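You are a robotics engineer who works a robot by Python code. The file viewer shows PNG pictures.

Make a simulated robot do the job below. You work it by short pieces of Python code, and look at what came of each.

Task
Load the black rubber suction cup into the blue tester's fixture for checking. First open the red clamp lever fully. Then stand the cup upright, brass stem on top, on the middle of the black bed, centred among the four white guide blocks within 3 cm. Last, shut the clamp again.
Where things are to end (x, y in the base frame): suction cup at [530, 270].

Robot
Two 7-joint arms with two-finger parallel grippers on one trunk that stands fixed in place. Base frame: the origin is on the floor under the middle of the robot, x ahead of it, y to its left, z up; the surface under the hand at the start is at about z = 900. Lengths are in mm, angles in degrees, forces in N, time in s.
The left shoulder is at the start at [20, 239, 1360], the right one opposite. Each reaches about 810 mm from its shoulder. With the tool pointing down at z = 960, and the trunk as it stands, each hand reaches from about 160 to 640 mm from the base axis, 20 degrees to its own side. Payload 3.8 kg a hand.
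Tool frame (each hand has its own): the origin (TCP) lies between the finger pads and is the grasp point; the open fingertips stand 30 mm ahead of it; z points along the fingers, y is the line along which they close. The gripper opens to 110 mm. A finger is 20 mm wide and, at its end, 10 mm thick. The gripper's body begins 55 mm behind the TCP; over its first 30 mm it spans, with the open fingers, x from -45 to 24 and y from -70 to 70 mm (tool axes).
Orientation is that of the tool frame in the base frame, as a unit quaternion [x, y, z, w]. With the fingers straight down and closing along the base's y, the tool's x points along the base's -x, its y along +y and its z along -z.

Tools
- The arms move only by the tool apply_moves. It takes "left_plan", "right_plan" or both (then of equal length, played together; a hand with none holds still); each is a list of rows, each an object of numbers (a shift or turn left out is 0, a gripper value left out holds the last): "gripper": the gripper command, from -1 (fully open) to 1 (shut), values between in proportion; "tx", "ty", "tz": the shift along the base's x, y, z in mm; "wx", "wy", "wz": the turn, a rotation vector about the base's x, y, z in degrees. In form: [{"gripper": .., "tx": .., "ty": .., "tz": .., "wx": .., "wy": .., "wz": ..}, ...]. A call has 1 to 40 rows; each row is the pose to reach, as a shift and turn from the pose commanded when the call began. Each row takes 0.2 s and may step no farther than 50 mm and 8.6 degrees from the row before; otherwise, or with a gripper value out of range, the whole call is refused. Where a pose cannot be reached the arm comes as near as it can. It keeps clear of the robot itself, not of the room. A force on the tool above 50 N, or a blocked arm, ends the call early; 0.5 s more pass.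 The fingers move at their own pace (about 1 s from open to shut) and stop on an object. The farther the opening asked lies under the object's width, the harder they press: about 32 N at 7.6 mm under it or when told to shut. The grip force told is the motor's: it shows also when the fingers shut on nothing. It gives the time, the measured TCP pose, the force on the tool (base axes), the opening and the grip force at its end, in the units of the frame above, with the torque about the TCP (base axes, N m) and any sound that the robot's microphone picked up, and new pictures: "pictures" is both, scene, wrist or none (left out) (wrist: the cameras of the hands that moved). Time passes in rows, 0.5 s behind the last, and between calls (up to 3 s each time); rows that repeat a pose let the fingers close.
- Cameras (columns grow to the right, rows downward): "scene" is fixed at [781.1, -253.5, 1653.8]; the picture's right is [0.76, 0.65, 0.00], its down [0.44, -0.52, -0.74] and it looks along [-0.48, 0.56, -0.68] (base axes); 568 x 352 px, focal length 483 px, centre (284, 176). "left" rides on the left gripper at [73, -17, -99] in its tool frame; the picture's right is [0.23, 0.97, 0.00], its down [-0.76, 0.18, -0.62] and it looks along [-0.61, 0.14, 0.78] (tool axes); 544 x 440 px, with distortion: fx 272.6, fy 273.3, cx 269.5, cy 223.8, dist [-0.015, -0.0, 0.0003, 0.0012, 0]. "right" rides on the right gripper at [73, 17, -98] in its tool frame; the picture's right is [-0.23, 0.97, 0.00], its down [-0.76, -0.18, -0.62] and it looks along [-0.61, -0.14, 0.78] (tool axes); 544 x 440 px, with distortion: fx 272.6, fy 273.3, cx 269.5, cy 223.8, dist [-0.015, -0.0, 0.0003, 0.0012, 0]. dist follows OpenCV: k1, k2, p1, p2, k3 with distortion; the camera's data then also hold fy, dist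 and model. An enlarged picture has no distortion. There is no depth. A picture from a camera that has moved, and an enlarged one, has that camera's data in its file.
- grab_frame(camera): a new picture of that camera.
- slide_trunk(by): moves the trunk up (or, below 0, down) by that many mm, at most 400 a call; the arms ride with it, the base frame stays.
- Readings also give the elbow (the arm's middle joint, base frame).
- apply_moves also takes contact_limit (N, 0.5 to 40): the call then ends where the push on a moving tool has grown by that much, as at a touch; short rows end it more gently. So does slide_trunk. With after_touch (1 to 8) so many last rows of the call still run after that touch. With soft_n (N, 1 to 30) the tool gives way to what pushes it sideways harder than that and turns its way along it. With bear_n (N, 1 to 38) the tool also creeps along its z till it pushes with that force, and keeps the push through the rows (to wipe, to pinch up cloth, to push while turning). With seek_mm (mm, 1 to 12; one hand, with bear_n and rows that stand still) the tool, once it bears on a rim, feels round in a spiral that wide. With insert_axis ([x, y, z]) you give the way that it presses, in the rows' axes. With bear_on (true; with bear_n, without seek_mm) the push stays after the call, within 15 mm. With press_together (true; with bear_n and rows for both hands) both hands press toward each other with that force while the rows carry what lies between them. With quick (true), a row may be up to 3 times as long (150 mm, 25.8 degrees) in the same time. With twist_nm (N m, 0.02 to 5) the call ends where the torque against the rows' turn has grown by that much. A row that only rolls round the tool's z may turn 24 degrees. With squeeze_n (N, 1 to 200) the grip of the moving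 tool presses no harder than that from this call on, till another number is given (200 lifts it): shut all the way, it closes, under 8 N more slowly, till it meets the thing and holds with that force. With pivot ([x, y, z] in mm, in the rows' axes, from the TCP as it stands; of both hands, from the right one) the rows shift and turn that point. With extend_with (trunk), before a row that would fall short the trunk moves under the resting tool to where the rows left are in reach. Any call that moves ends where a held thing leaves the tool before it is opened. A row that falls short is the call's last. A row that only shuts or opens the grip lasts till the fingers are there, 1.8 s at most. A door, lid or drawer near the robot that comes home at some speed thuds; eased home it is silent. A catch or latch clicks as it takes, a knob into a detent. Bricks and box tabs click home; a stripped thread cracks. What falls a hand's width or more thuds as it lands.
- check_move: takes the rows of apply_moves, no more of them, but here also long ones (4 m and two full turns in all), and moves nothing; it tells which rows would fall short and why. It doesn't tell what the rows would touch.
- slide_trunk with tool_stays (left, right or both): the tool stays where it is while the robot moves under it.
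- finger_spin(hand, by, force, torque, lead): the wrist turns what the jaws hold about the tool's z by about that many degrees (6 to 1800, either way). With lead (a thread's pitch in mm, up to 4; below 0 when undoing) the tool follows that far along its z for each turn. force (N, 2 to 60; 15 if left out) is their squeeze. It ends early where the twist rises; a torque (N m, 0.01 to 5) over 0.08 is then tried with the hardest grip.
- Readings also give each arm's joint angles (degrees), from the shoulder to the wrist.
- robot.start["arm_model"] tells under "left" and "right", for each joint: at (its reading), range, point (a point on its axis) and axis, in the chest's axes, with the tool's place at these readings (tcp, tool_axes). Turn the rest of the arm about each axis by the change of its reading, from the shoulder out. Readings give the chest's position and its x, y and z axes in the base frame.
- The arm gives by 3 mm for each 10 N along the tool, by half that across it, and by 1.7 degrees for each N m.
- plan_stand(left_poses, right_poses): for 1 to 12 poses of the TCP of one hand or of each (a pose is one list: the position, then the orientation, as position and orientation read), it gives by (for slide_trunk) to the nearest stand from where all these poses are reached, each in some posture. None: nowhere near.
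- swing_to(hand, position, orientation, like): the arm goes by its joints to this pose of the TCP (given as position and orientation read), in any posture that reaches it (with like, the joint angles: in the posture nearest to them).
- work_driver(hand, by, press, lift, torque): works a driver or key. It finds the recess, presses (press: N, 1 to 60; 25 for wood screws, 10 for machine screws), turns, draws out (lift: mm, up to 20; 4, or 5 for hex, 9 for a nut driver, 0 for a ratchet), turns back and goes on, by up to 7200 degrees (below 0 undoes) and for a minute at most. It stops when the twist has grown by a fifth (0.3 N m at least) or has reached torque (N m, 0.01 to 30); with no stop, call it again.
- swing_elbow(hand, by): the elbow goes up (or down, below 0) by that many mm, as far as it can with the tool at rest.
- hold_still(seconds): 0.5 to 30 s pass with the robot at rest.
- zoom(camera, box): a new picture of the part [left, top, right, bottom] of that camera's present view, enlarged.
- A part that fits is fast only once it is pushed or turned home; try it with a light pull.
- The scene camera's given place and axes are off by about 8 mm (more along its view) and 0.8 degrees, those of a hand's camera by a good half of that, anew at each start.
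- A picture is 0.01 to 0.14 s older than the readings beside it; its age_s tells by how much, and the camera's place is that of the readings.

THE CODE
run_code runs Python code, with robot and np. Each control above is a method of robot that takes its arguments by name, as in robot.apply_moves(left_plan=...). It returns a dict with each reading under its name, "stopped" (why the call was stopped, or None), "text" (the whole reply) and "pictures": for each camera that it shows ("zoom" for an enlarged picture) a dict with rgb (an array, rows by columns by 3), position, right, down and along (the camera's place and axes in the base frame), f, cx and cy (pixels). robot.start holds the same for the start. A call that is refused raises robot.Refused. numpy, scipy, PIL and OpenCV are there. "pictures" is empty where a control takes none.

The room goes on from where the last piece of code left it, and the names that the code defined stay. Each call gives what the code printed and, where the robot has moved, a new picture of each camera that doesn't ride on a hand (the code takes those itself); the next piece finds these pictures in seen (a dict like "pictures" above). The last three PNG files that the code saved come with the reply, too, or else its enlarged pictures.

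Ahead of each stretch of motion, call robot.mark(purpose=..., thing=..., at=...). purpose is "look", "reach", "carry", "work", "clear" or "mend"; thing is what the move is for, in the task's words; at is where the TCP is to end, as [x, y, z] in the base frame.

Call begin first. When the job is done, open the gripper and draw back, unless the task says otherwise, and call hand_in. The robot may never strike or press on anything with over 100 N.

Request:
begin()

```text
The code runs in /workdir/runs/start0.
time_s: 0.0
left_position: [308.2, 376.8, 1267.8]
left_orientation: [0.0, 1.0, 0.0, 0.0]
left_contact_force: [0.0, -0.6, -0.4]
left_torque: [0.02, -0.02, 0.01]
left_finger_gap: 110.1
left_finger_force: 0.1
left_joint angles: [-3.3, 112.3, 10.7, 126.2, 112.1, -82.4, 37.5]
left_elbow: [54.7, 535.6, 1485.8]
right_position: [356.2, 26.5, 1305.1]
right_orientation: [0.0, 1.0, 0.0, 0.001]
right_contact_force: [-0.8, 0.8, -0.3]
right_torque: [-0.03, 0.0, -0.02]
right_finger_gap: 110.1
right_finger_force: 0.0
right_joint angles: [106.3, 10.6, -84.0, 99.0, -72.6, 96.1, -89.8]
right_elbow: [327.7, -269.8, 1454.8]
trunk travel left (down, up): [-457.0, 113.0]
chest position: [0.3, -0.7, 1360.2]
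chest axes: [[1.0, 0.0, 0.0], [0.0, 1.0, 0.0], [0.0, 0.0, 1.0]]
at 0 s; pictures: scene
```

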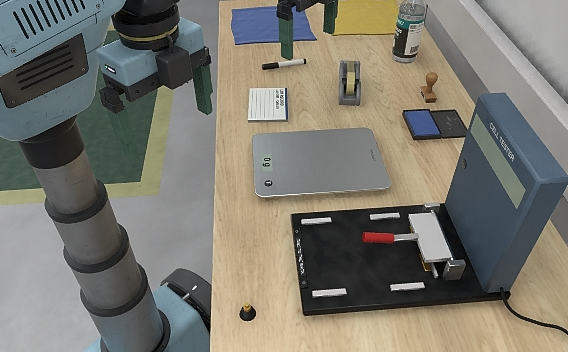

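```python
from PIL import Image
import json
print(robot.start.keys())
print(robot.start['text'])
print(json.dumps(robot.start['arm_model'],default=lambda x:np.array(x).tolist()))
def save(p,name,scale=1):
    im=Image.fromarray(np.array(p['rgb']).astype(np.uint8))
    if scale!=1: im=im.resize((int(im.width*scale),int(im.height*scale)),Image.LANCZOS)
    im.save(name)
S0=robot.start['pictures']['scene']
print({k:v for k,v in S0.items() if k!='rgb'})
z1=robot.zoom(camera='scene',box=[280,180,520,330])['pictures']['zoom']
print({k:v for k,v in z1.items() if k!='rgb'}, z1['rgb'].shape)
save(z1,'z1.png',2)
L0=robot.grab_frame(camera='left')['pictures']['left'];R0=robot.grab_frame(camera='right')['pictures']['right']
save(L0,'l0.png',2);save(R0,'r0.png',2)
print({k:v for k,v in L0.items() if k!='rgb'})
print({k:v for k,v in R0.items() if k!='rgb'})
```

```text
dict_keys(['stopped', 'text', 'time_s', 'left_position', 'left_orientation', 'left_contact_force', 'left_torque', 'left_finger_gap', 'left_finger_force', 'left_joint angles', 'left_elbow', 'right_position', 'right_orientation', 'right_contact_force', 'right_torque', 'right_finger_gap', 'right_finger_force', 'right_joint angles', 'right_elbow', 'trunk travel left (down, up)', 'chest position', 'chest axes', 'pictures', 'arm_model'])
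time_s: 0.0
left_position: [308.2, 376.8, 1267.8]
left_orientation: [0.0, 1.0, 0.0, 0.0]
left_contact_force: [0.0, -0.6, -0.4]
left_torque: [0.02, -0.02, 0.01]
left_finger_gap: 110.1
left_finger_force: 0.1
left_joint angles: [-3.3, 112.3, 10.7, 126.2, 112.1, -82.4, 37.5]
left_elbow: [54.7, 535.6, 1485.8]
right_position: [356.2, 26.5, 1305.1]
right_orientation: [0.0, 1.0, 0.0, 0.001]
right_contact_force: [-0.8, 0.8, -0.3]
right_torque: [-0.03, 0.0, -0.02]
right_finger_gap: 110.1
right_finger_force: 0.0
right_joint angles: [106.3, 10.6, -84.0, 99.0, -72.6, 96.1, -89.8]
right_elbow: [327.7, -269.8, 1454.8]
trunk travel left (down, up): [-457.0, 113.0]
chest position: [0.3, -0.7, 1360.2]
chest axes: [[1.0, 0.0, 0.0], [0.0, 1.0, 0.0], [0.0, 0.0, 1.0]]
{"left": {"at": [-3.35, 112.3, 10.71, 126.24, 112.11, -82.42, 37.53], "range": [[-66.0, 170.0], [-23.0, 147.0], [-147.0, 147.0], [2.0, 144.0], [-164.0, 164.0], [-115.0, 115.0], [-172.0, 172.0]], "point": [[20.0, 169.8, 0.0], [20.0, 238.8, 0.0], [22.1, 328.3, 36.6], [56.5, 535.0, 125.5], [149.2, 498.3, 124.0], [308.3, 376.1, 97.3], [308.3, 376.1, 42.3]], "axis": [[0.0, -1.0, 0.0], [0.9983, 0.0, -0.0584], [-0.0222, -0.9252, -0.3789], [0.1324, 0.3729, -0.9184], [-0.7861, 0.6039, 0.1318], [-0.6092, -0.793, 0.0], [-0.0001, 0.0001, 1.0]], "slides": [false, false, false, false, false, false, false], "tcp": [308.3, 376.1, -92.7], "tool_axes": [[-1.0, 0.0001, -0.0001], [0.0001, 1.0, -0.0001], [0.0001, -0.0001, -1.0]]}, "right": {"at": [106.34, 10.63, -84.02, 99.03, -72.62, 96.11, -89.81], "range": [[-66.0, 170.0], [-23.0, 147.0], [-147.0, 147.0], [2.0, 144.0], [-164.0, 164.0], [-115.0, 115.0], [-172.0, 172.0]], "point": [[20.0, -169.8, 0.0], [20.0, -238.8, 0.0], [111.2, -256.7, 26.7], [328.4, -269.4, 93.6], [356.4, -175.5, 112.5], [355.7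, 25.7, 134.1], [355.7, 25.7, 79.1]], "axis": [[0.0, -1.0, 0.0], [0.2813, 0.0, -0.9596], [0.9431, -0.1845, 0.2765], [-0.2983, -0.1024, 0.949], [-0.003, 0.9943, 0.1063], [-1.0, -0.0031, 0.0001], [-0.0001, -0.0001, -1.0]], "slides": [false, false, false, false, false, false, false], "tcp": [355.7, 25.7, -55.9], "tool_axes": [[-1.0, 0.0003, 0.0001], [0.0003, 1.0, -0.0001], [-0.0001, -0.0001, -1.0]]}}
{'position': array([ 781.1, -253.5, 1653.8]), 'right': array([0.7633, 0.646 , 0.    ]), 'down': array([ 0.4373, -0.5166, -0.7361]), 'along': array([-0.4756,  0.5619, -0.6768]), 'f': 483.3, 'cx': 284.0, 'cy': 176.0, 'age_s': 0.02}
{'position': array([ 781.1, -253.5, 1653.8]), 'right': array([0.7633, 0.646 , 0.    ]), 'down': array([ 0.4373, -0.5166, -0.7361]), 'along': array([-0.4756,  0.5619, -0.6768]), 'f': 1134.0, 'cx': 11.8, 'cy': -9.4, 'age_s': 0.02} (352, 568, 3)
{'position': array([ 235.5,  360.7, 1367.2]), 'right': array([-0.2259,  0.9742, -0.    ]), 'down': array([0.7622, 0.1768, 0.6229]), 'along': array([ 0.6067,  0.1407, -0.7823]), 'f': 272.6, 'cx': 269.5, 'cy': 223.8, 'fy': 273.3, 'dist': array([-0.015 , -0.    ,  0.0003,  0.0012,  0.    ]), 'model': 'radial', 'age_s': 0.036}
{'position': array([ 283. ,   42.4, 1401.5]), 'right': array([ 2.268e-01,  9.740e-01, -4.000e-04]), 'down': array([ 0.7624, -0.1773,  0.6224]), 'along': array([ 0.606 , -0.1414, -0.7828]), 'f': 272.6, 'cx': 269.5, 'cy': 223.8, 'fy': 273.3, 'dist': array([-0.015 , -0.    ,  0.0003,  0.0012,  0.    ]), 'model': 'radial', 'age_s': 0.016}
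at 0 s; pictures: z1.png, l0.png, r0.png
```

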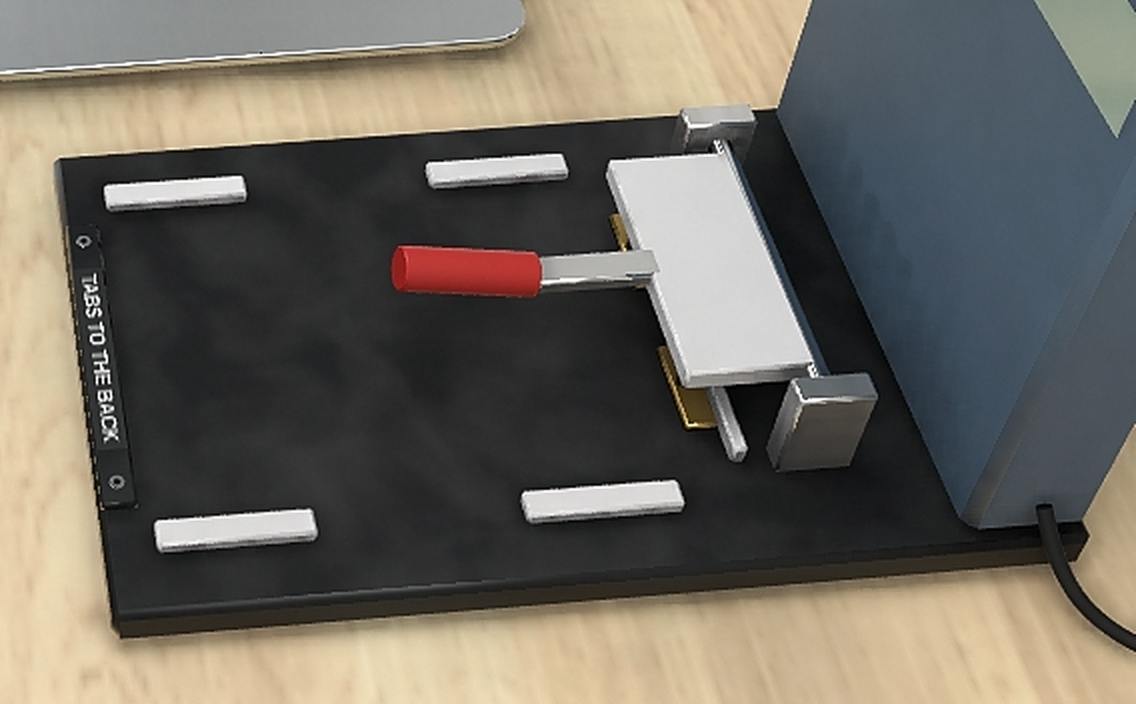

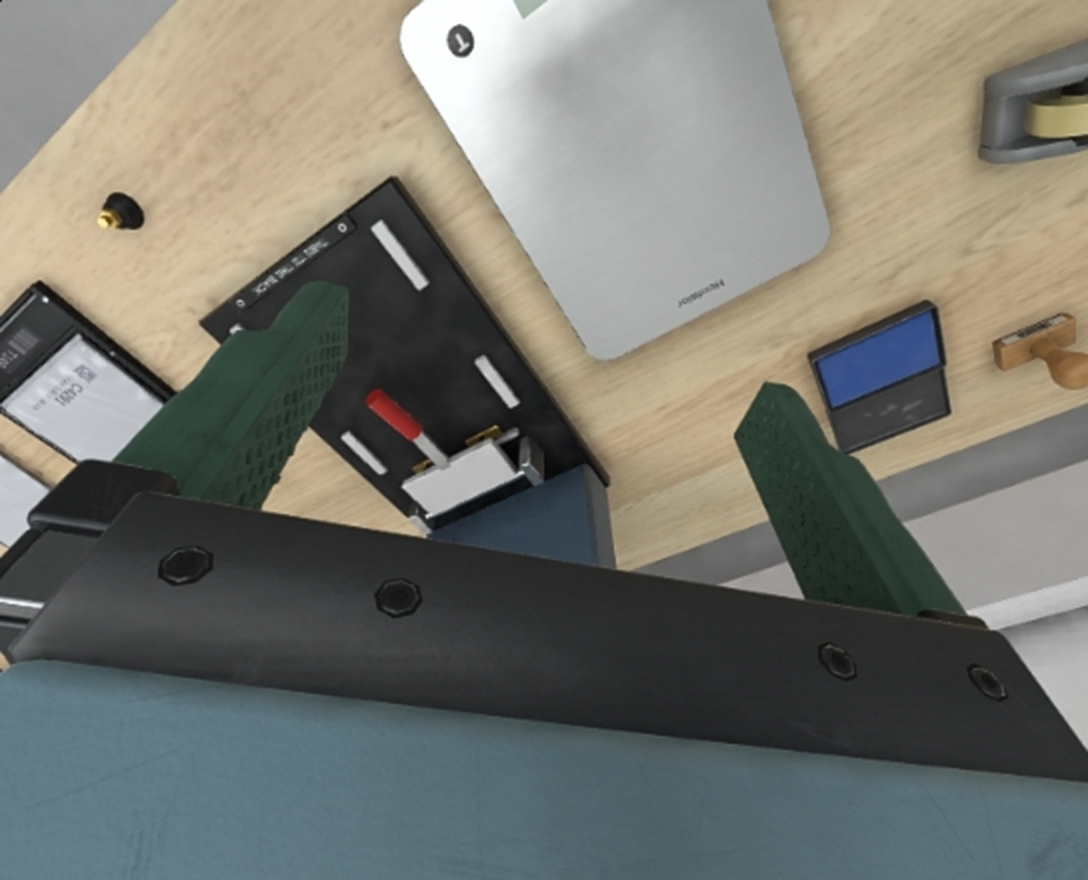

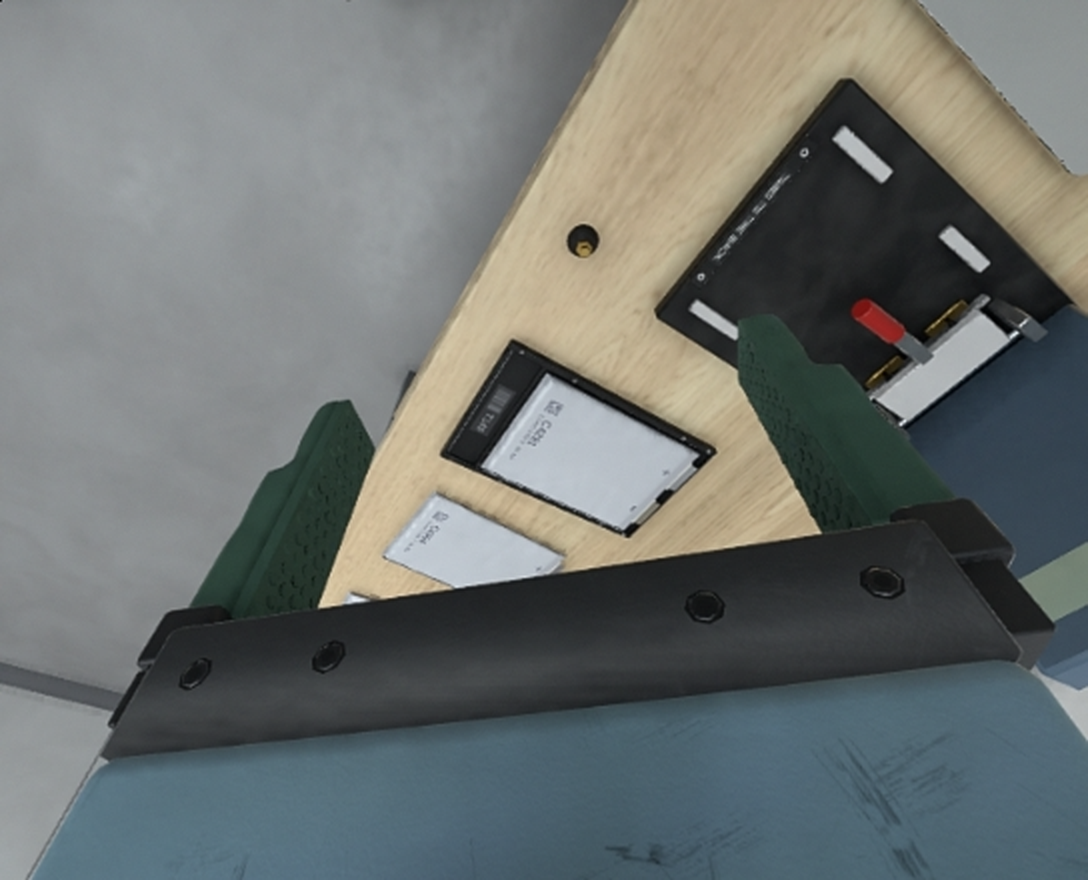

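```python
zL=robot.zoom(camera='left',box=[160,160,310,281])['pictures']['zoom'];save(zL,'zl.png',2)
zR=robot.zoom(camera='right',box=[405,105,544,217])['pictures']['zoom'];save(zR,'zr.png',2)
zS=robot.zoom(camera='scene',box=[350,198,490,285])['pictures']['zoom'];save(zS,'zs.png',2)
for z in (zL,zR,zS): print({k:v for k,v in z.items() if k!='rgb'},z['rgb'].shape)
```

```text
{'position': array([ 235.5,  360.7, 1367.2]), 'right': array([-0.2259,  0.9742, -0.    ]), 'down': array([0.7622, 0.1768, 0.6229]), 'along': array([ 0.6067,  0.1407, -0.7823]), 'f': 985.0, 'cx': 397.5, 'cy': 232.8, 'age_s': 0.036} (442, 544, 3)
{'position': array([ 283. ,   42.4, 1401.5]), 'right': array([ 2.268e-01,  9.740e-01, -4.000e-04]), 'down': array([ 0.7624, -0.1773,  0.6224]), 'along': array([ 0.606 , -0.1414, -0.7828]), 'f': 1037.9, 'cx': -517.1, 'cy': 463.2, 'age_s': 0.016} (442, 544, 3)
{'position': array([ 781.1, -253.5, 1653.8]), 'right': array([0.7633, 0.646 , 0.    ]), 'down': array([ 0.4373, -0.5166, -0.7361]), 'along': array([-0.4756,  0.5619, -0.6768]), 'f': 1955.2, 'cx': -266.3, 'cy': -89.0, 'age_s': 0.02} (352, 568, 3)
at 0 s; pictures: zl.png, zr.png, zs.png
```

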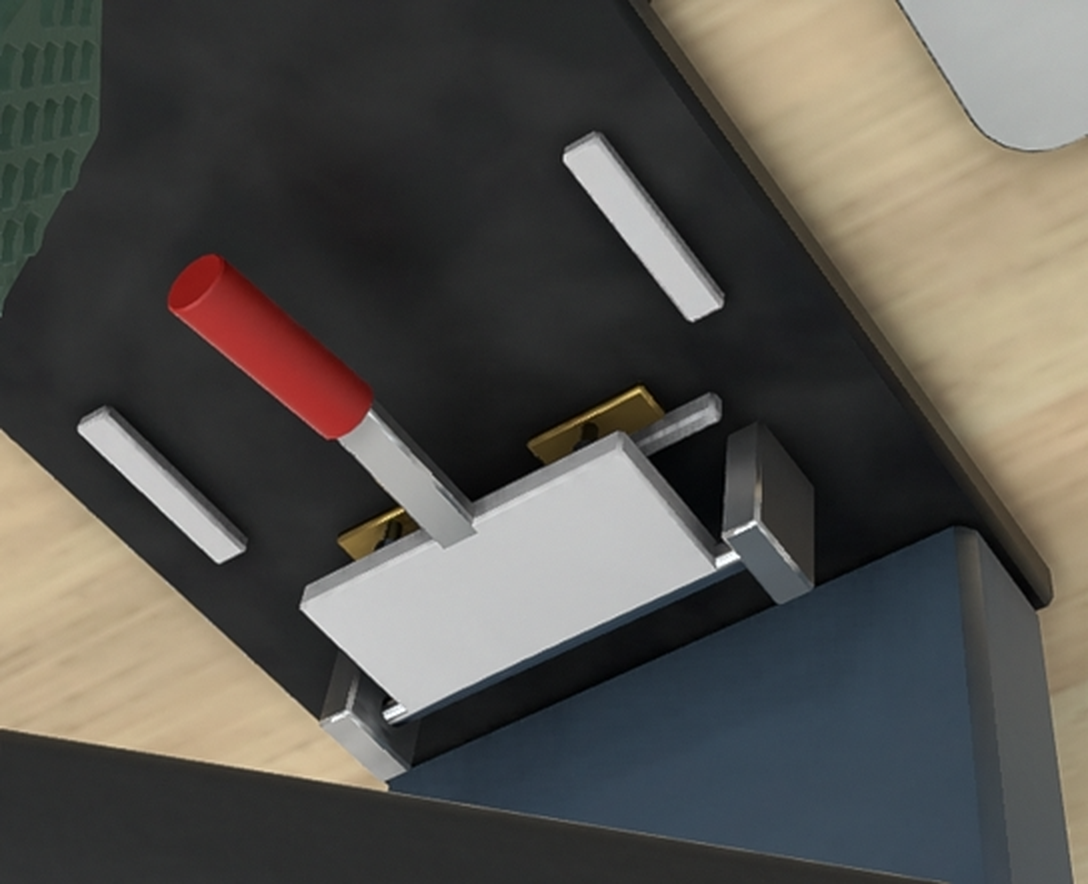

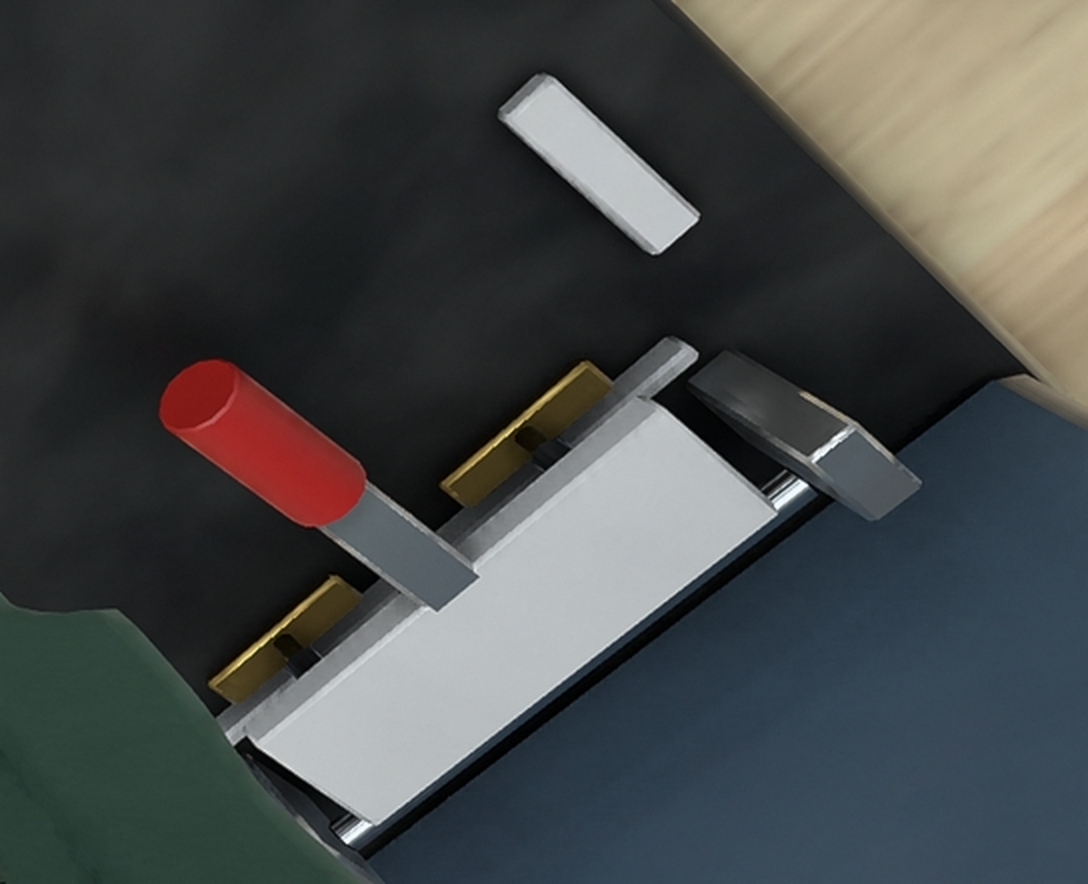

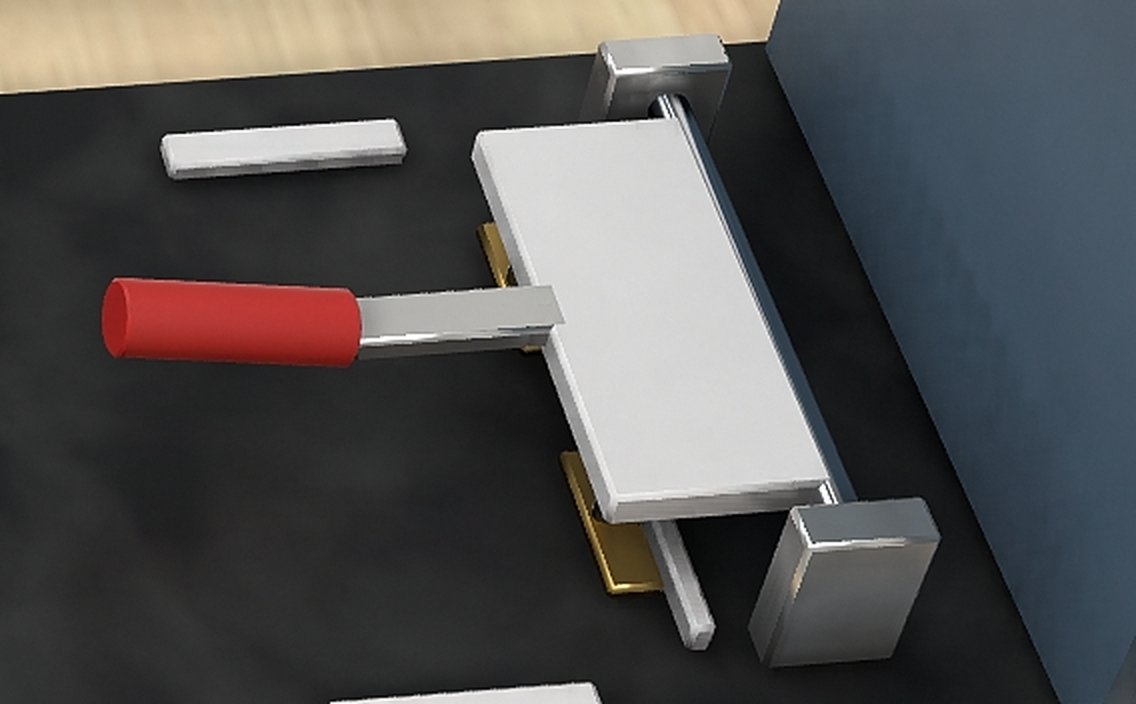

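```python
cL=robot.zoom(camera='left',box=[40,70,230,200])['pictures']['zoom'];save(cL,'cl.png',2)
cR=robot.zoom(camera='right',box=[275,30,465,184])['pictures']['zoom'];save(cR,'cr.png',2)
cS=robot.zoom(camera='scene',box=[210,205,400,325])['pictures']['zoom'];save(cS,'cs.png',2)
```

```text
at 0 s; pictures: cl.png, cr.png, cs.png
```

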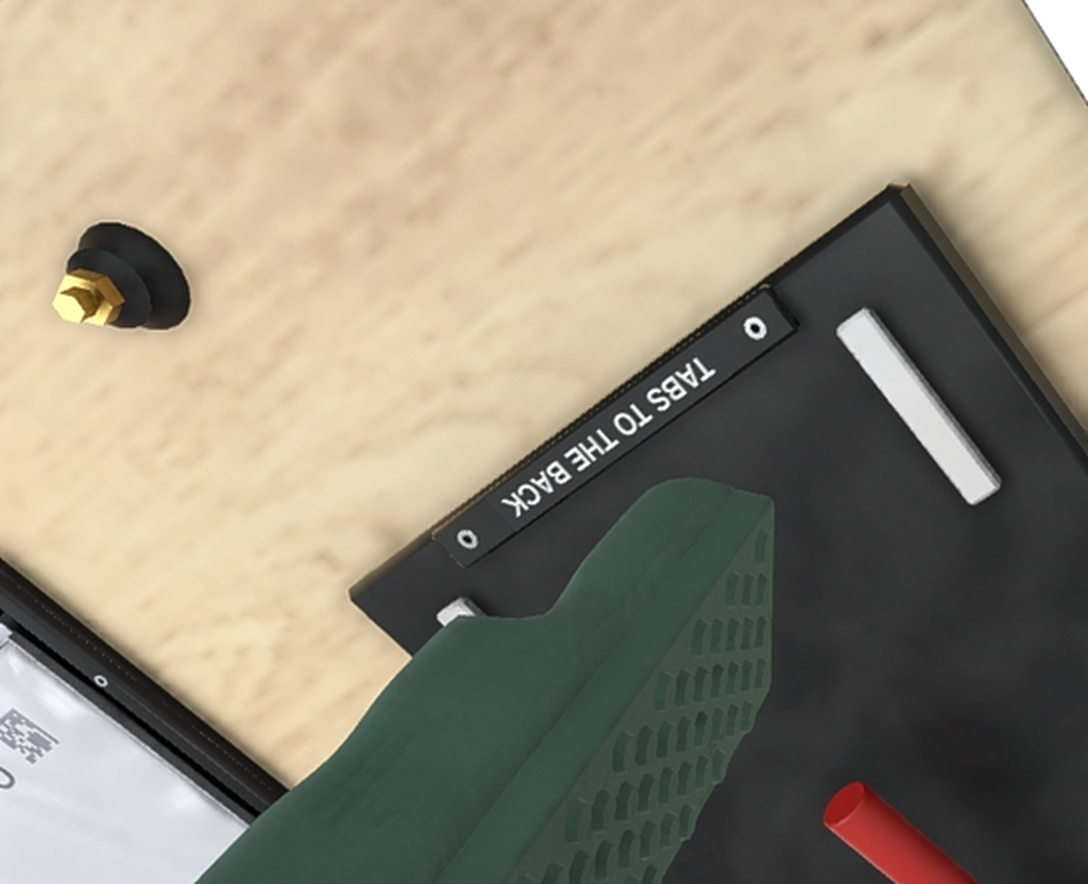

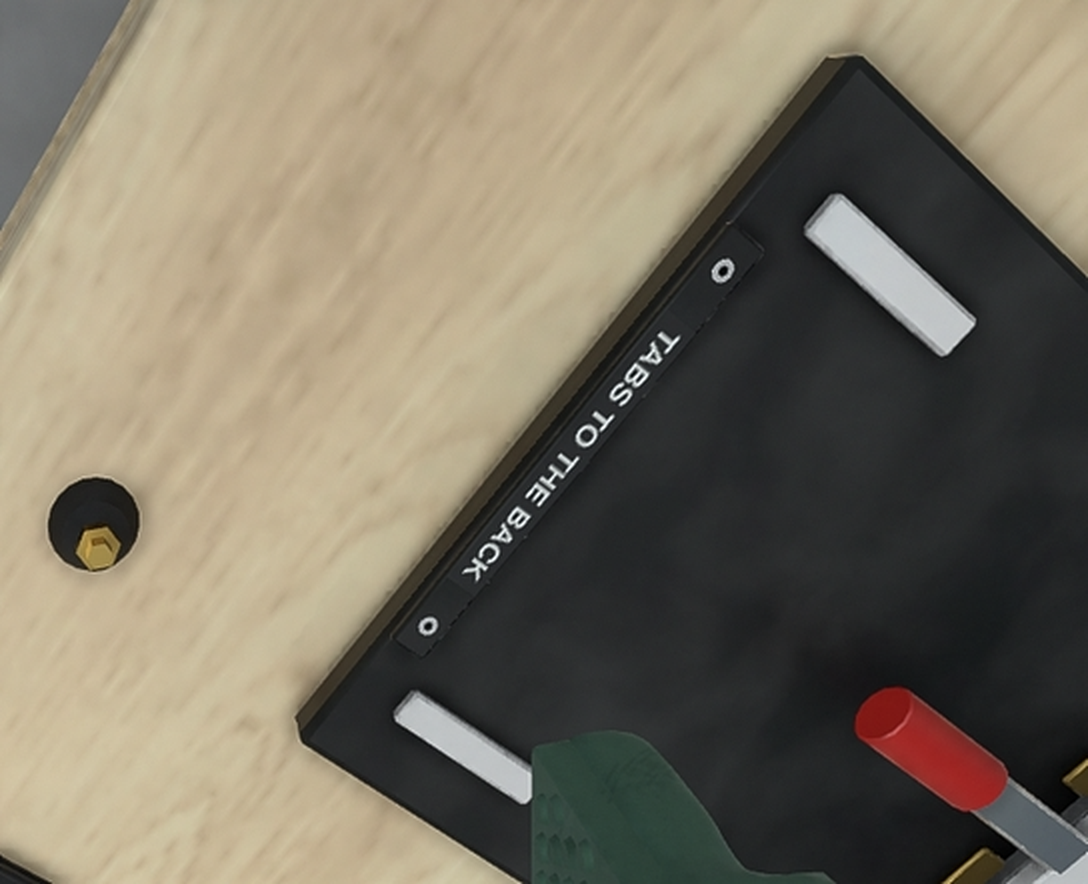

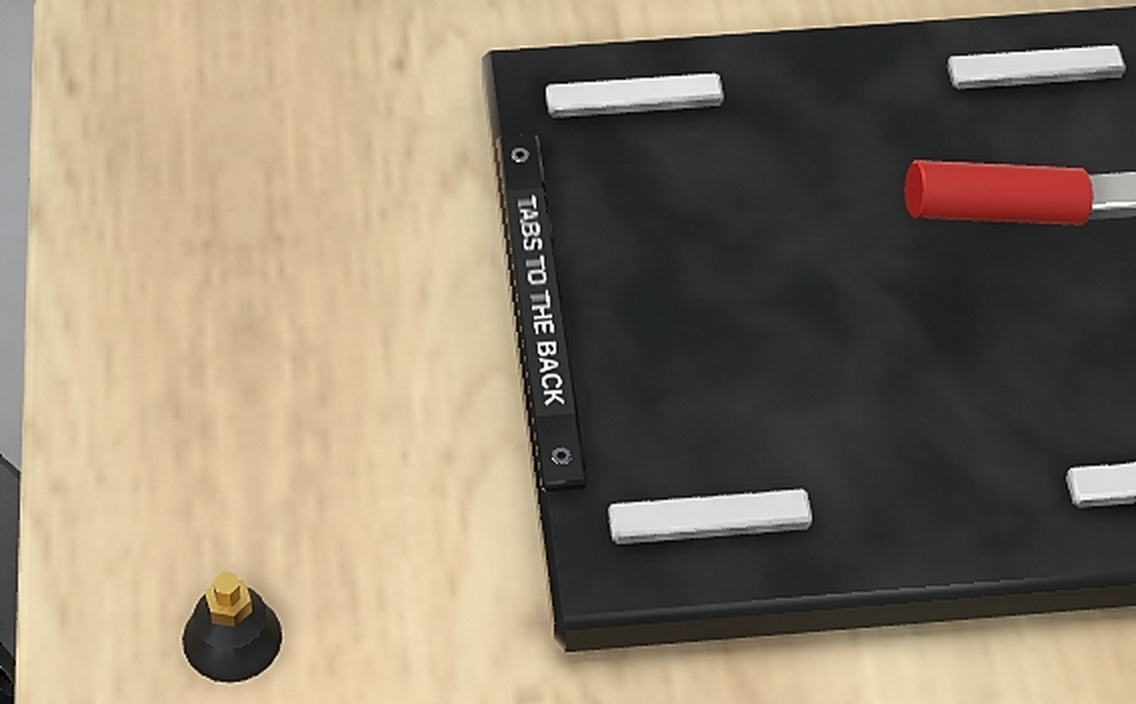

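```python
from scipy.optimize import least_squares
from scipy.spatial.transform import Rotation as Rot
np.set_printoptions(precision=2,suppress=True,linewidth=150)
pics={'zL':(zL,'left'),'zR':(zR,'right'),'zS':(zS,'scene'),'cL':(cL,'left'),'cR':(cR,'right'),'cS':(cS,'scene'),'z1':(z1,'scene')}
obs={
'tip':dict(zL=(195,284),zR=(198,396),zS=(115,318)),
'redbase':dict(zL=(348,412),zR=(333,493),zS=(350,327)),
'pFL':dict(zL=(617,446),zR=(657,409),zS=(484,133)),
'pFR':dict(zL=(302,607),zR=(255,742),zS=(615,497)),
'pBL':dict(zL=(718,567),zR=(777,513),zS=(678,119)),
'pBR':dict(zL=(409,713),zR=(374,824),zS=(826,479)),
'rootL':dict(zL=(476,533),zR=(479,577),zS=(551,286)),
'rootR':dict(zL=(444,548),zR=(438,610),zS=(566,323)),
'gBL':dict(zL=(643,232),zR=(602,167),zS=(284,140),z1=(497,167)),
'gBR':dict(zL=(159,488),z1=(603,497)),
'gFL':dict(cL=(916,408),cR=(893,276),cS=(634,90)),
'gFR':dict(cR=(468,748),cS=(710,511)),
'postL':dict(zL=(768,561),zR=(866,474),zS=(664,54)),
'postR':dict(zL=(362,747),zS=(865,522)),
'scrL':dict(cL=(755,328),cR=(723,270),cS=(520,155)),
'scrR':dict(cL=(467,539),cR=(428,626),cS=(561,456)),
'cuptop':dict(cL=(70,304),cR=(99,555),cS=(227,582)),
'cupbase':dict(cL=(134,276),cR=(94,523),cS=(232,637)),
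'bedFL':dict(cL=(892,200),cR=(862,68),cS=(494,53)),
'bedFR':dict(cL=(353,600),cR=(305,738),cS=(566,622)),
'towerBL':dict(zL=(955,527),zR=(995,380),zS=(767,47)),
'axL':dict(zL=(738,560),zR=(806,487),zS=(672,107)),
}
def camR(p): 
    M=np.array([p['right'],p['down'],p['along']],float).T
    u,s,vt=np.linalg.svd(M);return u@vt
cal={k:np.zeros(6) for k in('left','right','scene')}
def campose(p,c):
    R=camR(p);return np.array(p['position'])+R@c[:3], R@Rot.from_rotvec(np.radians(c[3:])).as_matrix()
def proj(p,c,X,s=2):
    o,R=campose(p,c);q=(np.array(X)-o)@R
    x,y=q[...,0]/q[...,2],q[...,1]/q[...,2]
    if 'dist' in p:
        k1,k2,p1,p2,k3=p['dist'];r2=x*x+y*y
        x,y=x*(1+k1*r2)+2*p1*x*y+p2*(r2+2*x*x), y*(1+k1*r2)+p1*(r2+2*y*y)+2*p2*x*y
    return np.stack([(p['f']*x+p['cx'])*s,(p.get('fy',p['f'])*y+p['cy'])*s],-1)
def ray(p,c,uv,s=2):
    o,R=campose(p,c);d=R@np.array([(uv[0]/s-p['cx'])/p['f'],(uv[1]/s-p['cy'])/p.get('fy',p['f']),1]);return o,d/np.linalg.norm(d)
def onz(p,c,uv,z,s=2):
    o,d=ray(p,c,uv,s);return o+d*(z-o[2])/d[2]
def tri(ob):
    A=np.zeros((3,3));b=np.zeros(3)
    for k,uv in ob.items():
        o,d=ray(pics[k][0],cal[pics[k][1]],uv);P=np.eye(3)-np.outer(d,d);A+=P;b+=P@o
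    return np.linalg.solve(A,b)
same=[['gBL','gBR','gFL','gFR'],['scrL','scrR'],['postL','postR'],['pFL','pFR'],['pBL','pBR'],['bedFL','bedFR']]
def BA():
    global cal,P
    names=list(obs);X0=np.array([tri(obs[n]) for n in names])
    def res(x):
        c={'left':x[:6],'right':x[6:12],'scene':x[12:18]};X=dict(zip(names,x[18:].reshape(-1,3)));r=[]
        for n in names:
            for k,uv in obs[n].items(): r+=list((proj(pics[k][0],c[pics[k][1]],X[n])-uv)/2.0)
        for k in('left','right'): r+=list(c[k]/np.array([2.7,2.7,3.5,.28,.28,.28]))
        r+=list(c['scene']/np.array([5,5,8,.5,.5,.5]))
        for g in same:
            zz=np.array([X[n][2] for n in g]);r+=list((zz-zz.mean())/0.3)
        return np.array(r)
    s=least_squares(res,np.r_[cal['left'],cal['right'],cal['scene'],X0.ravel()],loss='soft_l1')
    cal={'left':s.x[:6],'right':s.x[6:12],'scene':s.x[12:18]};P=dict(zip(names,s.x[18:].reshape(-1,3)))
    print(cal,s.cost)
    for n in names: print(n,P[n],[np.round(np.linalg.norm(proj(pics[k][0],cal[pics[k][1]],P[n])-uv),1).item() for k,uv in obs[n].items()])
BA()
```

```text
{'left': array([-2.05,  1.45,  2.37, -0.05, -0.14, -0.37]), 'right': array([  0.71,  -4.46, -11.98,   0.11,   0.34,   0.1 ]), 'scene': array([ 1.74,  1.53, -4.54, -0.45,  0.01,  0.46])} 26.19284738734988
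tip [528.33 275.53 966.29] [2.0, 0.4, 3.7]
redbase [567.04 314.71 956.72] [1.2, 3.0, 1.3]
pFL [561.   384.75 958.07] [1.8, 1.5, 5.1]
pFR [637.49 308.01 958.15] [1.5, 3.2, 1.4]
pBL [595.43 418.92 959.1 ] [1.5, 0.8, 0.1]
pBR [671.2  341.75 959.2 ] [3.2, 1.0, 1.5]
rootL [597.53 352.38 959.66] [0.6, 0.4, 0.8]
rootR [605.39 344.71 959.38] [0.4, 0.4, 0.2]
gBL [514.07 380.75 925.79] [0.7, 2.4, 3.0, 0.4]
gBR [632.61 260.51 925.74] [1.4, 2.1]
gFL [414.39 281.61 925.77] [0.6, 0.1, 0.8]
gFR [533.49 161.6  925.72] [2.1, 1.7]
postL [584.5  430.77 965.22] [0.8, 1.7, 1.5]
postR [683.53 330.9  965.24] [0.8, 0.6]
scrL [402.38 235.38 924.57] [1.2, 0.2, 1.5]
scrR [487.21 149.82 924.59] [0.5, 0.8, 1.5]
cuptop [439.62  50.85 927.16] [2.0, 1.9, 0.8]
cupbase [439.7   50.81 897.68] [0.5, 1.2, 0.5]
bedFL [362.21 269.97 918.11] [1.5, 2.0, 0.2]
bedFR [521.   108.82 918.01] [0.9, 1.1, 0.3]
towerBL [592.26 488.21 925.92] [0.3, 0.6, 0.6]
axL [591.4  424.42 957.64] [3.1, 3.8, 4.7]
at 0 s; pictures: none, as the robot has not moved
```

```python
tS=robot.zoom(camera='scene',box=[330,80,568,310])['pictures']['zoom'];save(tS,'ts.png',2)
kS=robot.zoom(camera='scene',box=[215,292,281,333])['pictures']['zoom']
kL=robot.zoom(camera='left',box=[30,82,90,130])['pictures']['zoom']
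save(kS,'ks.png',2);save(kL,'kl.png',2)
```

```text
at 0 s; pictures: ts.png, ks.png, kl.png
```

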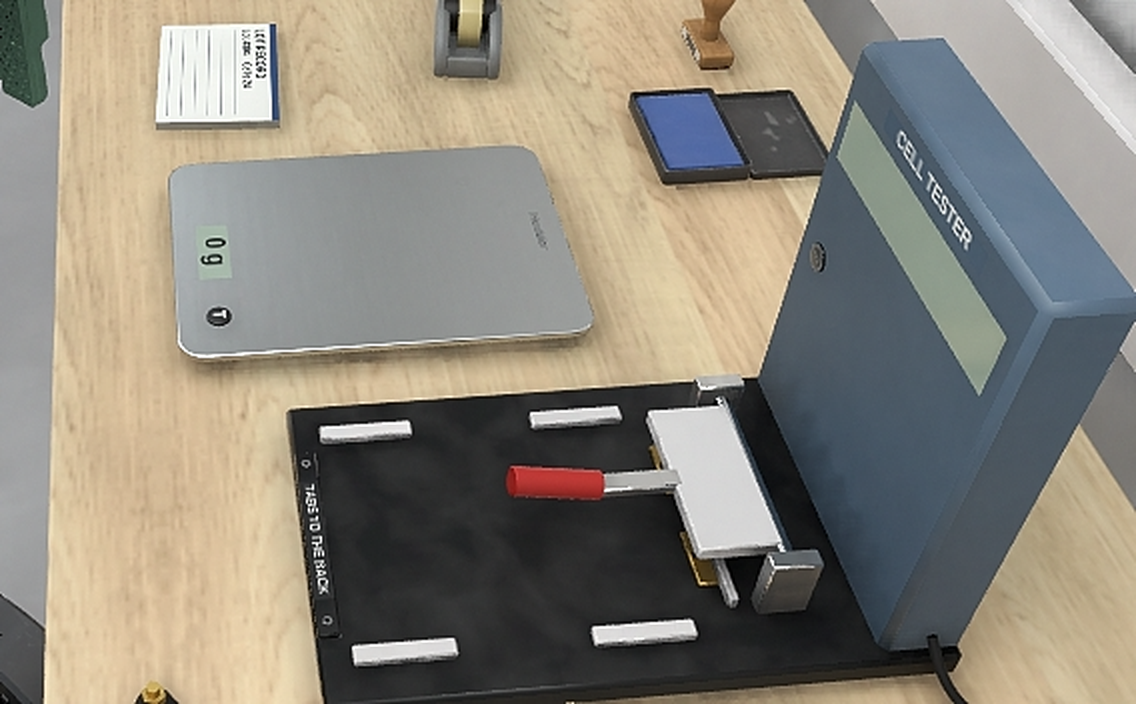

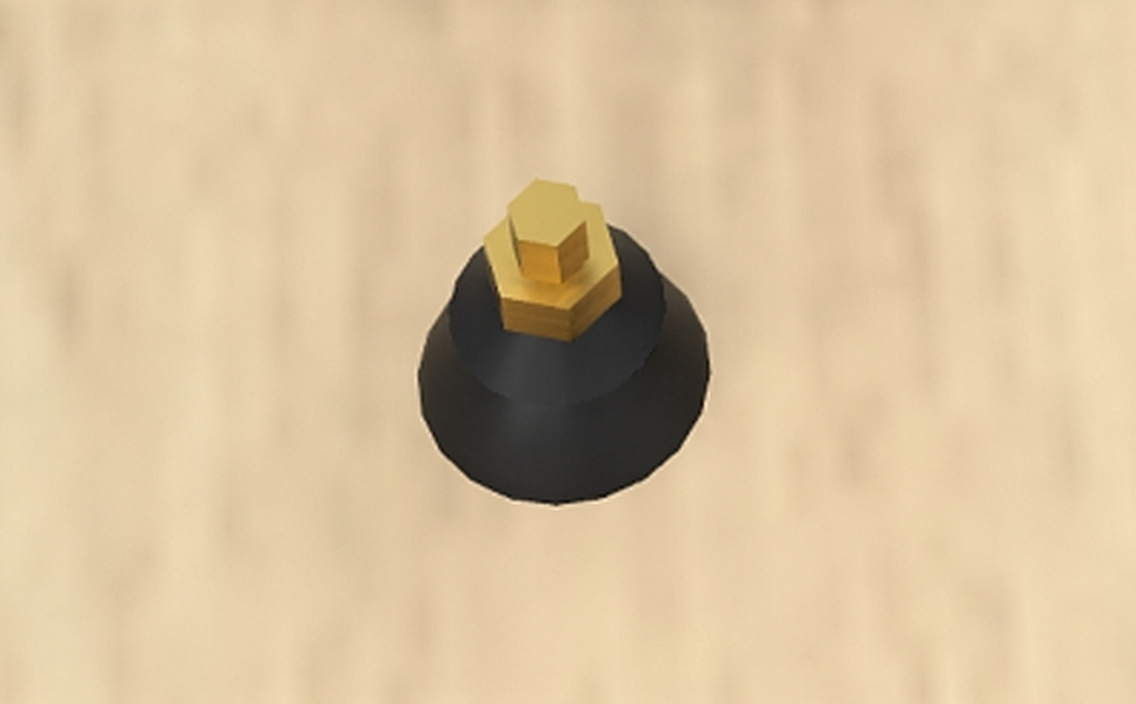

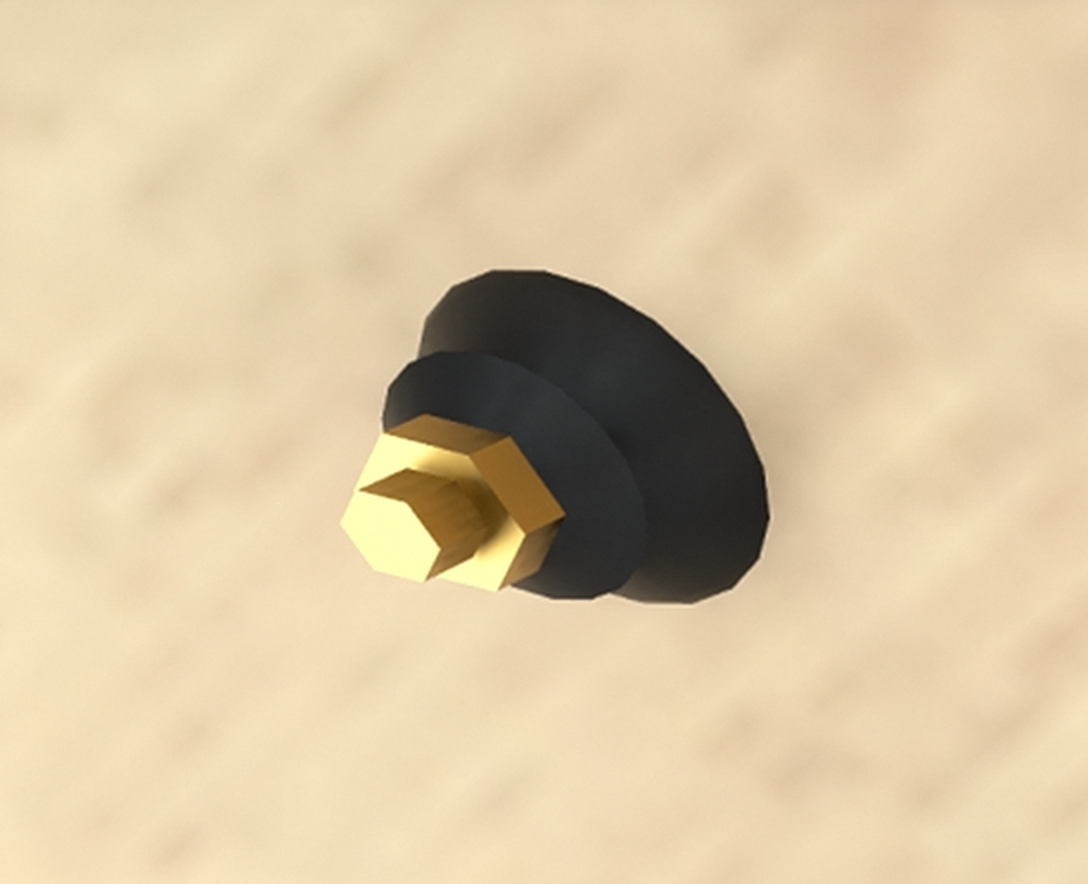

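```python
uu=(P['gBL']+P['gBR']-P['gFL']-P['gFR']);uu[2]=0
vv=(P['gBL']+P['gFL']-P['gBR']-P['gFR']);vv[2]=0
yaw=np.degrees((np.arctan2(uu[1],uu[0])+np.arctan2(-vv[0],vv[1]))/2);print('yaw',yaw)
U=np.array([np.cos(np.radians(yaw)),np.sin(np.radians(yaw)),0]);V=np.array([-U[1],U[0],0]);EZ=np.array([0,0,1.])
H=(P['postL']+P['postR'])/2;H[2]=956
def loc(X): d=np.array(X)-H;return np.array([d@U,d@V,d[2]])
for n in P: print(n,loc(P[n]))
def onplane(p,c,uv,X0,n,s=2):
    o,d=ray(p,c,uv,s);return o+d*((X0-o)@n)/(d@n)
for uv in [(862,50),(1045,310),(876,640),(817,257)]: print('tower',loc(onplane(tS,cal['scene'],uv,H+45*U,U)))
print('tower base',loc(onz(tS,cal['scene'],(876,640),918)),loc(onz(zL,cal['left'],(955,527),918)),loc(onz(zL,cal['left'],(420,767),918)))
# cup profile
C=(P['cuptop']+P['cupbase'])/2
for z in (897.7,902,906,910,914,918,922,927): print(z,proj(kS,cal['scene'],[C[0],C[1],z]),proj(kL,cal['left'],[C[0],C[1],z]))
print('base dia',np.linalg.norm(onz(kS,cal['scene'],(418,378),897.7)-onz(kS,cal['scene'],(710,372),897.7)))
print('mid dia',np.linalg.norm(onz(kS,cal['scene'],(449,312),909)-onz(kS,cal['scene'],(666,305),909)))
hx=np.array([onz(kS,cal['scene'],uv,921) for uv in [(484,240),(499,296),(568,308),(620,262),(601,205)]]);print(hx-C)
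for a,b in zip(hx[:-1],hx[1:]): print(np.degrees(np.arctan2(*(b-a)[[1,0]])),np.linalg.norm(b-a))

def toolR(yaw,pitch):
    y=np.radians(yaw);t=np.radians(pitch)
    u=np.array([np.cos(y),np.sin(y),0]);v=np.array([-u[1],u[0],0]);z=np.cos(t)*u-np.sin(t)*EZ
    return Rot.from_matrix(np.array([np.cross(v,z),v,z]).T)
def rows_from(p0,R0_,poses):
    out=[]
    for p,R,g in poses:
        d=np.array(p)-p0;w=(R*R0_.inv()).as_rotvec(degrees=True)
        r=dict(tx=float(d[0]),ty=float(d[1]),tz=float(d[2]),wx=float(w[0]),wy=float(w[1]),wz=float(w[2]))
        if g is not None:r['gripper']=float(g)
        out.append(r)
    return out
def gval(mm): return 1-2*mm/110
cmdp=np.array(robot.start['left_position']);cmdR=Rot.from_quat(robot.start['left_orientation'])
def leverpt(a,r=135,h=8):
    a=np.radians(a);return H+r*(-np.cos(a)*U+np.sin(a)*EZ)+h*(np.sin(a)*U+np.cos(a)*EZ)
def leverpose(a,pitch,ahead=14):
    R=toolR(yaw,pitch);return leverpt(a)-ahead*R.apply([0,0,1]),R
for p0_,p1_ in [(35,65),(45,65),(55,60)]:
    g,Rg=leverpose(0,p0_)
    poses=[(g-60*Rg.apply([0,0,1])+20*EZ,Rg,None),(g,Rg,None)]+[(*leverpose(a,p0_+(p1_-p0_)*a/90),None) for a in range(10,91,10)]
    print(p0_,robot.check_move(left_plan=rows_from(cmdp,cmdR,poses))['text'])
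```

```text
yaw 44.790934798329104
tip [-149.19   -0.28   10.29]
redbase [-94.11   0.26   0.72]
pFL [-49.06  54.23   2.07]
pFR [-48.84 -54.13   2.15]
pBL [-0.56 54.22  3.1 ]
pBR [ -1.14 -53.93   3.2 ]
rootL [-45.94   5.51   3.66]
rootR [-45.76  -5.46   3.38]
gBL [-85.19  84.45 -30.21]
gBR [-85.76 -84.4  -30.26]
gFL [-225.77   84.31  -30.23]
gFR [-225.79  -84.76  -30.28]
postL [ 0.04 70.32  9.22]
postR [ -0.04 -70.32   9.24]
scrL [-266.86   59.97  -31.43]
scrR [-266.94  -60.52  -31.41]
cuptop [-370.44  -97.23  -28.84]
cupbase [-370.41  -97.31  -58.32]
bedFL [-271.    112.81  -37.89]
bedFR [-271.84 -113.41  -37.99]
towerBL [ 46.01 105.62 -30.08]
axL [ 0.47 60.96  1.64]
tower [ 45.   105.35 235.12]
tower [  45.   -109.18  239.13]
tower [  45.   -103.62  -28.6 ]
tower [ 45.    82.43 101.37]
tower base [ 49.98 -97.76 -38.  ] [ 52.19 102.71 -38.  ] [ 51.95 -99.21 -38.  ]
897.7 [563.72 369.12] [594.13 437.76]
902 [561.32 346.57] [566.23 450.62]
906 [559.08 325.45] [539.9  462.76]
910 [556.82 304.19] [513.18 475.07]
914 [554.55 282.79] [486.09 487.56]
918 [552.26 261.25] [458.6  500.23]
922 [549.96 239.58] [430.7  513.09]
927 [547.06 212.28] [395.25 529.43]
base dia 29.93395851024397
mid dia 22.050251808527655
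[[-5.55 -3.87  8.58]
 [ 0.   -7.55  8.58]
 [ 6.25 -4.12  8.58]
 [ 6.7   3.05  8.58]
 [ 0.78  6.62  8.58]]
-33.521097187170184 6.665614909364547
28.737007526116106 7.127260597588769
86.400131565626 7.181702483587414
148.87538663192345 6.924319765869674
35 left hand would fall short: row 1, 2, 3, 4, 5, 6, 7, 8, 9, 10, 11 (row 1: joint 1, 2 at its end (1 is at the shoulder); short by 91.0 mm and 20.0 degrees; another posture of the arm reaches the last pose; with extend_with the robot looks for a place from which the rows are in reach)
45 left hand would fall short: row 1, 2, 3, 4, 5, 6, 7, 8, 9, 10, 11 (row 1: joint 1, 2 at its end (1 is at the shoulder); short by 72.0 mm and 14.0 degrees; another posture of the arm reaches the last pose; with extend_with the robot looks for a place from which the rows are in reach)
55 left hand would fall short: row 1, 2, 3, 4, 5, 6, 7, 8, 9, 10, 11 (row 1: joint 1, 2 at its end (1 is at the shoulder); short by 57.0 mm and 10.0 degrees; another posture of the arm reaches the last pose; with extend_with the robot looks for a place from which the rows are in reach)
at 0 s; pictures: scene
```

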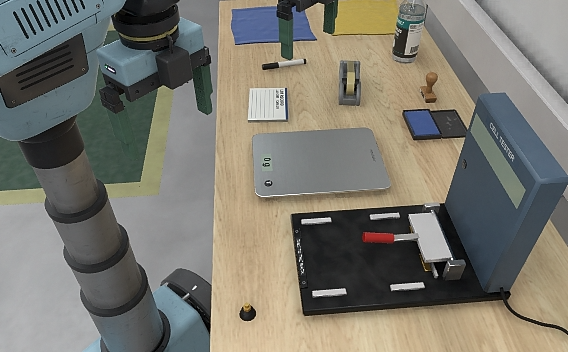

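```python
AM=robot.start['arm_model']
def fk(side,q,chest=np.array([0.3,-0.7,1360.2]),full=False):
    m=AM[side];R=np.eye(3);t=np.zeros(3);pts=[];axs=[]
    for i in range(7):
        a=np.array(m['axis'][i]);a=a/np.linalg.norm(a);p=np.array(m['point'][i])
        pts.append(R@p+t+chest);axs.append(R@a)
        Ri=Rot.from_rotvec(a*np.radians(q[i]-m['at'][i])).as_matrix()
        t=t+R@(p-Ri@p);R=R@Ri
    tcp=R@np.array(m['tcp'])+t+chest;Rt=R@np.array(m['tool_axes']).T
    return (tcp,Rt,np.array(pts),np.array(axs)) if full else (tcp,Rt)
def ik(side,p,R,q0,dz=0,w=0.02):
    rg=np.array(AM[side]['range']);ch=np.array([0.3,-0.7,1360.2+dz])
    def f(q):
        t,Rt=fk(side,q,ch);return np.r_[t-p,3*(Rot.from_matrix(Rt)*R.inv()).as_rotvec(degrees=True),w*(q-q0)]
    s=least_squares(f,np.clip(q0,rg[:,0]+3.1,rg[:,1]-3.1),bounds=(rg[:,0]+3,rg[:,1]-3),max_nfev=60)
    return s.x,np.linalg.norm(s.fun[:6])
qL=np.array(AM['left']['at'])
rng=np.random.default_rng(0);rg=np.array(AM['left']['range'])
for nm,(p,R) in dict(l0=leverpose(0,45),l90=leverpose(85,62),cup=(np.array([440,51,935]),toolR(0,90)),place=(np.array([525,271,955]),toolR(30,90))).items():
    print(nm);sol=[]
    for i in range(14):
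        q,e=ik('left',p,R,qL if i==0 else rng.uniform(rg[:,0],rg[:,1]),w=0.001)
        if e<1: sol.append(q)
    for q in sorted(sol,key=lambda q:(q[5]>0,q[1])): print(q.round(0),fk('left',q,full=True)[2][3].round(0))
```

```text
l0
[  88.   24. -137.   88.   44.  -69.  137.] [ 322.  352. 1328.]
[ 38.  30. -58.  88.   2. -88.  92.] [ 211.  379. 1140.]
[ 39.  31. -59.  88.   3. -88.  92.] [ 213.  381. 1143.]
[  17.  -16.    9.   88.  134.   66. -140.] [ 141.  153. 1072.]
[  17.  -10.    2.   88.  139.   71. -135.] [ 140.  182. 1065.]
[  22.   15.  -28.   88.  161.   85. -111.] [ 165.  307. 1079.]
[  69.   34. -105.   88. -152.   81.  -61.] [ 281.  396. 1252.]
[  57.   35.  -88.   88. -161.   85.  -70.] [ 256.  401. 1209.]
l90
[ 50.  16. -12.  65.  -0. -93.  44.] [ 278.  319. 1182.]
[ 60.  32. -48.  65.  31. -88.  64.] [ 277.  391. 1237.]
[ 100.   33. -129.   65.   82.  -57.   84.] [ 302.  395. 1390.]
[ 64.  34. -56.  65.  37. -85.  67.] [ 279.  400. 1252.]
cup
[  71.   15. -105.   79.   74.  -67.   70.] [ 319.  295. 1248.]
[ 65.  16. -97.  79.  68. -73.  68.] [ 308.  300. 1224.]
[ 62.  16. -93.  79.  65. -75.  66.] [ 301.  301. 1212.]
[  78.   12. -117.   79.  -97.   59. -109.] [ 331.  281. 1282.]
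place
[  82.   32. -118.   67.   96.  -57.   65.] [ 301.  389. 1304.]
[  81.   33. -118.   67.   96.  -57.   65.] [ 301.  389. 1304.]
[  81.   33. -118.   67.   96.  -57.   65.] [ 301.  390. 1303.]
[ 57.  34. -72.  67.  66. -79.  61.] [ 263.  396. 1216.]
[ 61.  35. -79.  67.  71. -75.  62.] [ 269.  400. 1230.]
[  46.   29.  -48.   67. -131.   89. -126.] [ 245.  373. 1171.]
[  83.   32. -122.   67.  -80.   55. -116.] [ 305.  385. 1312.]
[  77.   34. -108.   67.  -91.   62. -115.] [ 293.  396. 1286.]
at 0 s; pictures: none, as the robot has not moved
```

```python
PIT0=38
g,Rg=leverpose(0,PIT0);pre=g-55*Rg.apply([0,0,1])+30*EZ
print(pre)
for q0 in ([38,30,-58,88,2,-88,92],[25,20,-30,88,-20,-88,70],[55,36,-85,88,20,-85,110],[70,35,-105,88,28,-80,120],[88,24,-137,88,44,-69,137]):
    q,e=ik('left',pre,Rg,np.array(q0,float))
    path=np.array([fk('left',qL+(q-qL)*s)[0] for s in np.linspace(0,1,11)])
    d=(pre-cmdp)/np.linalg.norm(pre-cmdp);dev=np.linalg.norm((path-cmdp)-np.outer((path-cmdp)@d,d),axis=1)
    print(q.round(0),round(e,2),'dev',dev.max().round(),'len',np.linalg.norm(np.diff(path,axis=0),axis=1).sum().round(),fk('left',q,full=True)[2][3].round());print(path[::2].round().tolist())
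print(robot.plan_stand(left_poses=[list(map(float,np.r_[p,R.as_quat()])) for p,R in [(pre,Rg),(g,Rg),leverpose(90,62),(np.array([440,51,935]),toolR(0,90)),(np.array([525,271,955]),toolR(30,90))]])['text'])
```

```text
[ 499.62  247.42 1036.48]
[  39.   31.  -60.  102.   -4. -103.   93.] 0.0 dev 170.0 len 513.0 [ 213.  381. 1143.]
[[309.0, 375.0, 1268.0], [334.0, 449.0, 1200.0], [360.0, 473.0, 1116.0], [398.0, 442.0, 1045.0], [449.0, 363.0, 1013.0], [500.0, 247.0, 1036.0]]
[ 22.  16. -35. 102. -25. -97.  71.] 0.0 dev 172.0 len 515.0 [ 160.  313. 1078.]
[[309.0, 375.0, 1268.0], [352.0, 447.0, 1202.0], [387.0, 475.0, 1120.0], [425.0, 448.0, 1048.0], [465.0, 367.0, 1012.0], [500.0, 247.0, 1036.0]]
[  59.   36.  -87.  102.   14. -101.  112.] 0.0 dev 159.0 len 499.0 [ 260.  402. 1217.]
[[309.0, 375.0, 1268.0], [323.0, 444.0, 1195.0], [343.0, 455.0, 1107.0], [382.0, 414.0, 1037.0], [438.0, 341.0, 1010.0], [500.0, 247.0, 1036.0]]
[  73.   34. -106.  102.   26.  -97.  124.] 0.0 dev 145.0 len 486.0 [ 289.  396. 1271.]
[[309.0, 375.0, 1268.0], [318.0, 437.0, 1189.0], [337.0, 432.0, 1096.0], [376.0, 379.0, 1027.0], [431.0, 311.0, 1004.0], [500.0, 247.0, 1036.0]]
[  95.   23. -137.  102.   44.  -83.  144.] 0.0 dev 123.0 len 510.0 [ 327.  343. 1364.]
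[[309.0, 375.0, 1268.0], [314.0, 415.0, 1173.0], [335.0, 364.0, 1071.0], [365.0, 280.0, 1006.0], [410.0, 233.0, 986.0], [500.0, 247.0, 1036.0]]
by: -100.0
at 0 s; pictures: scene
```

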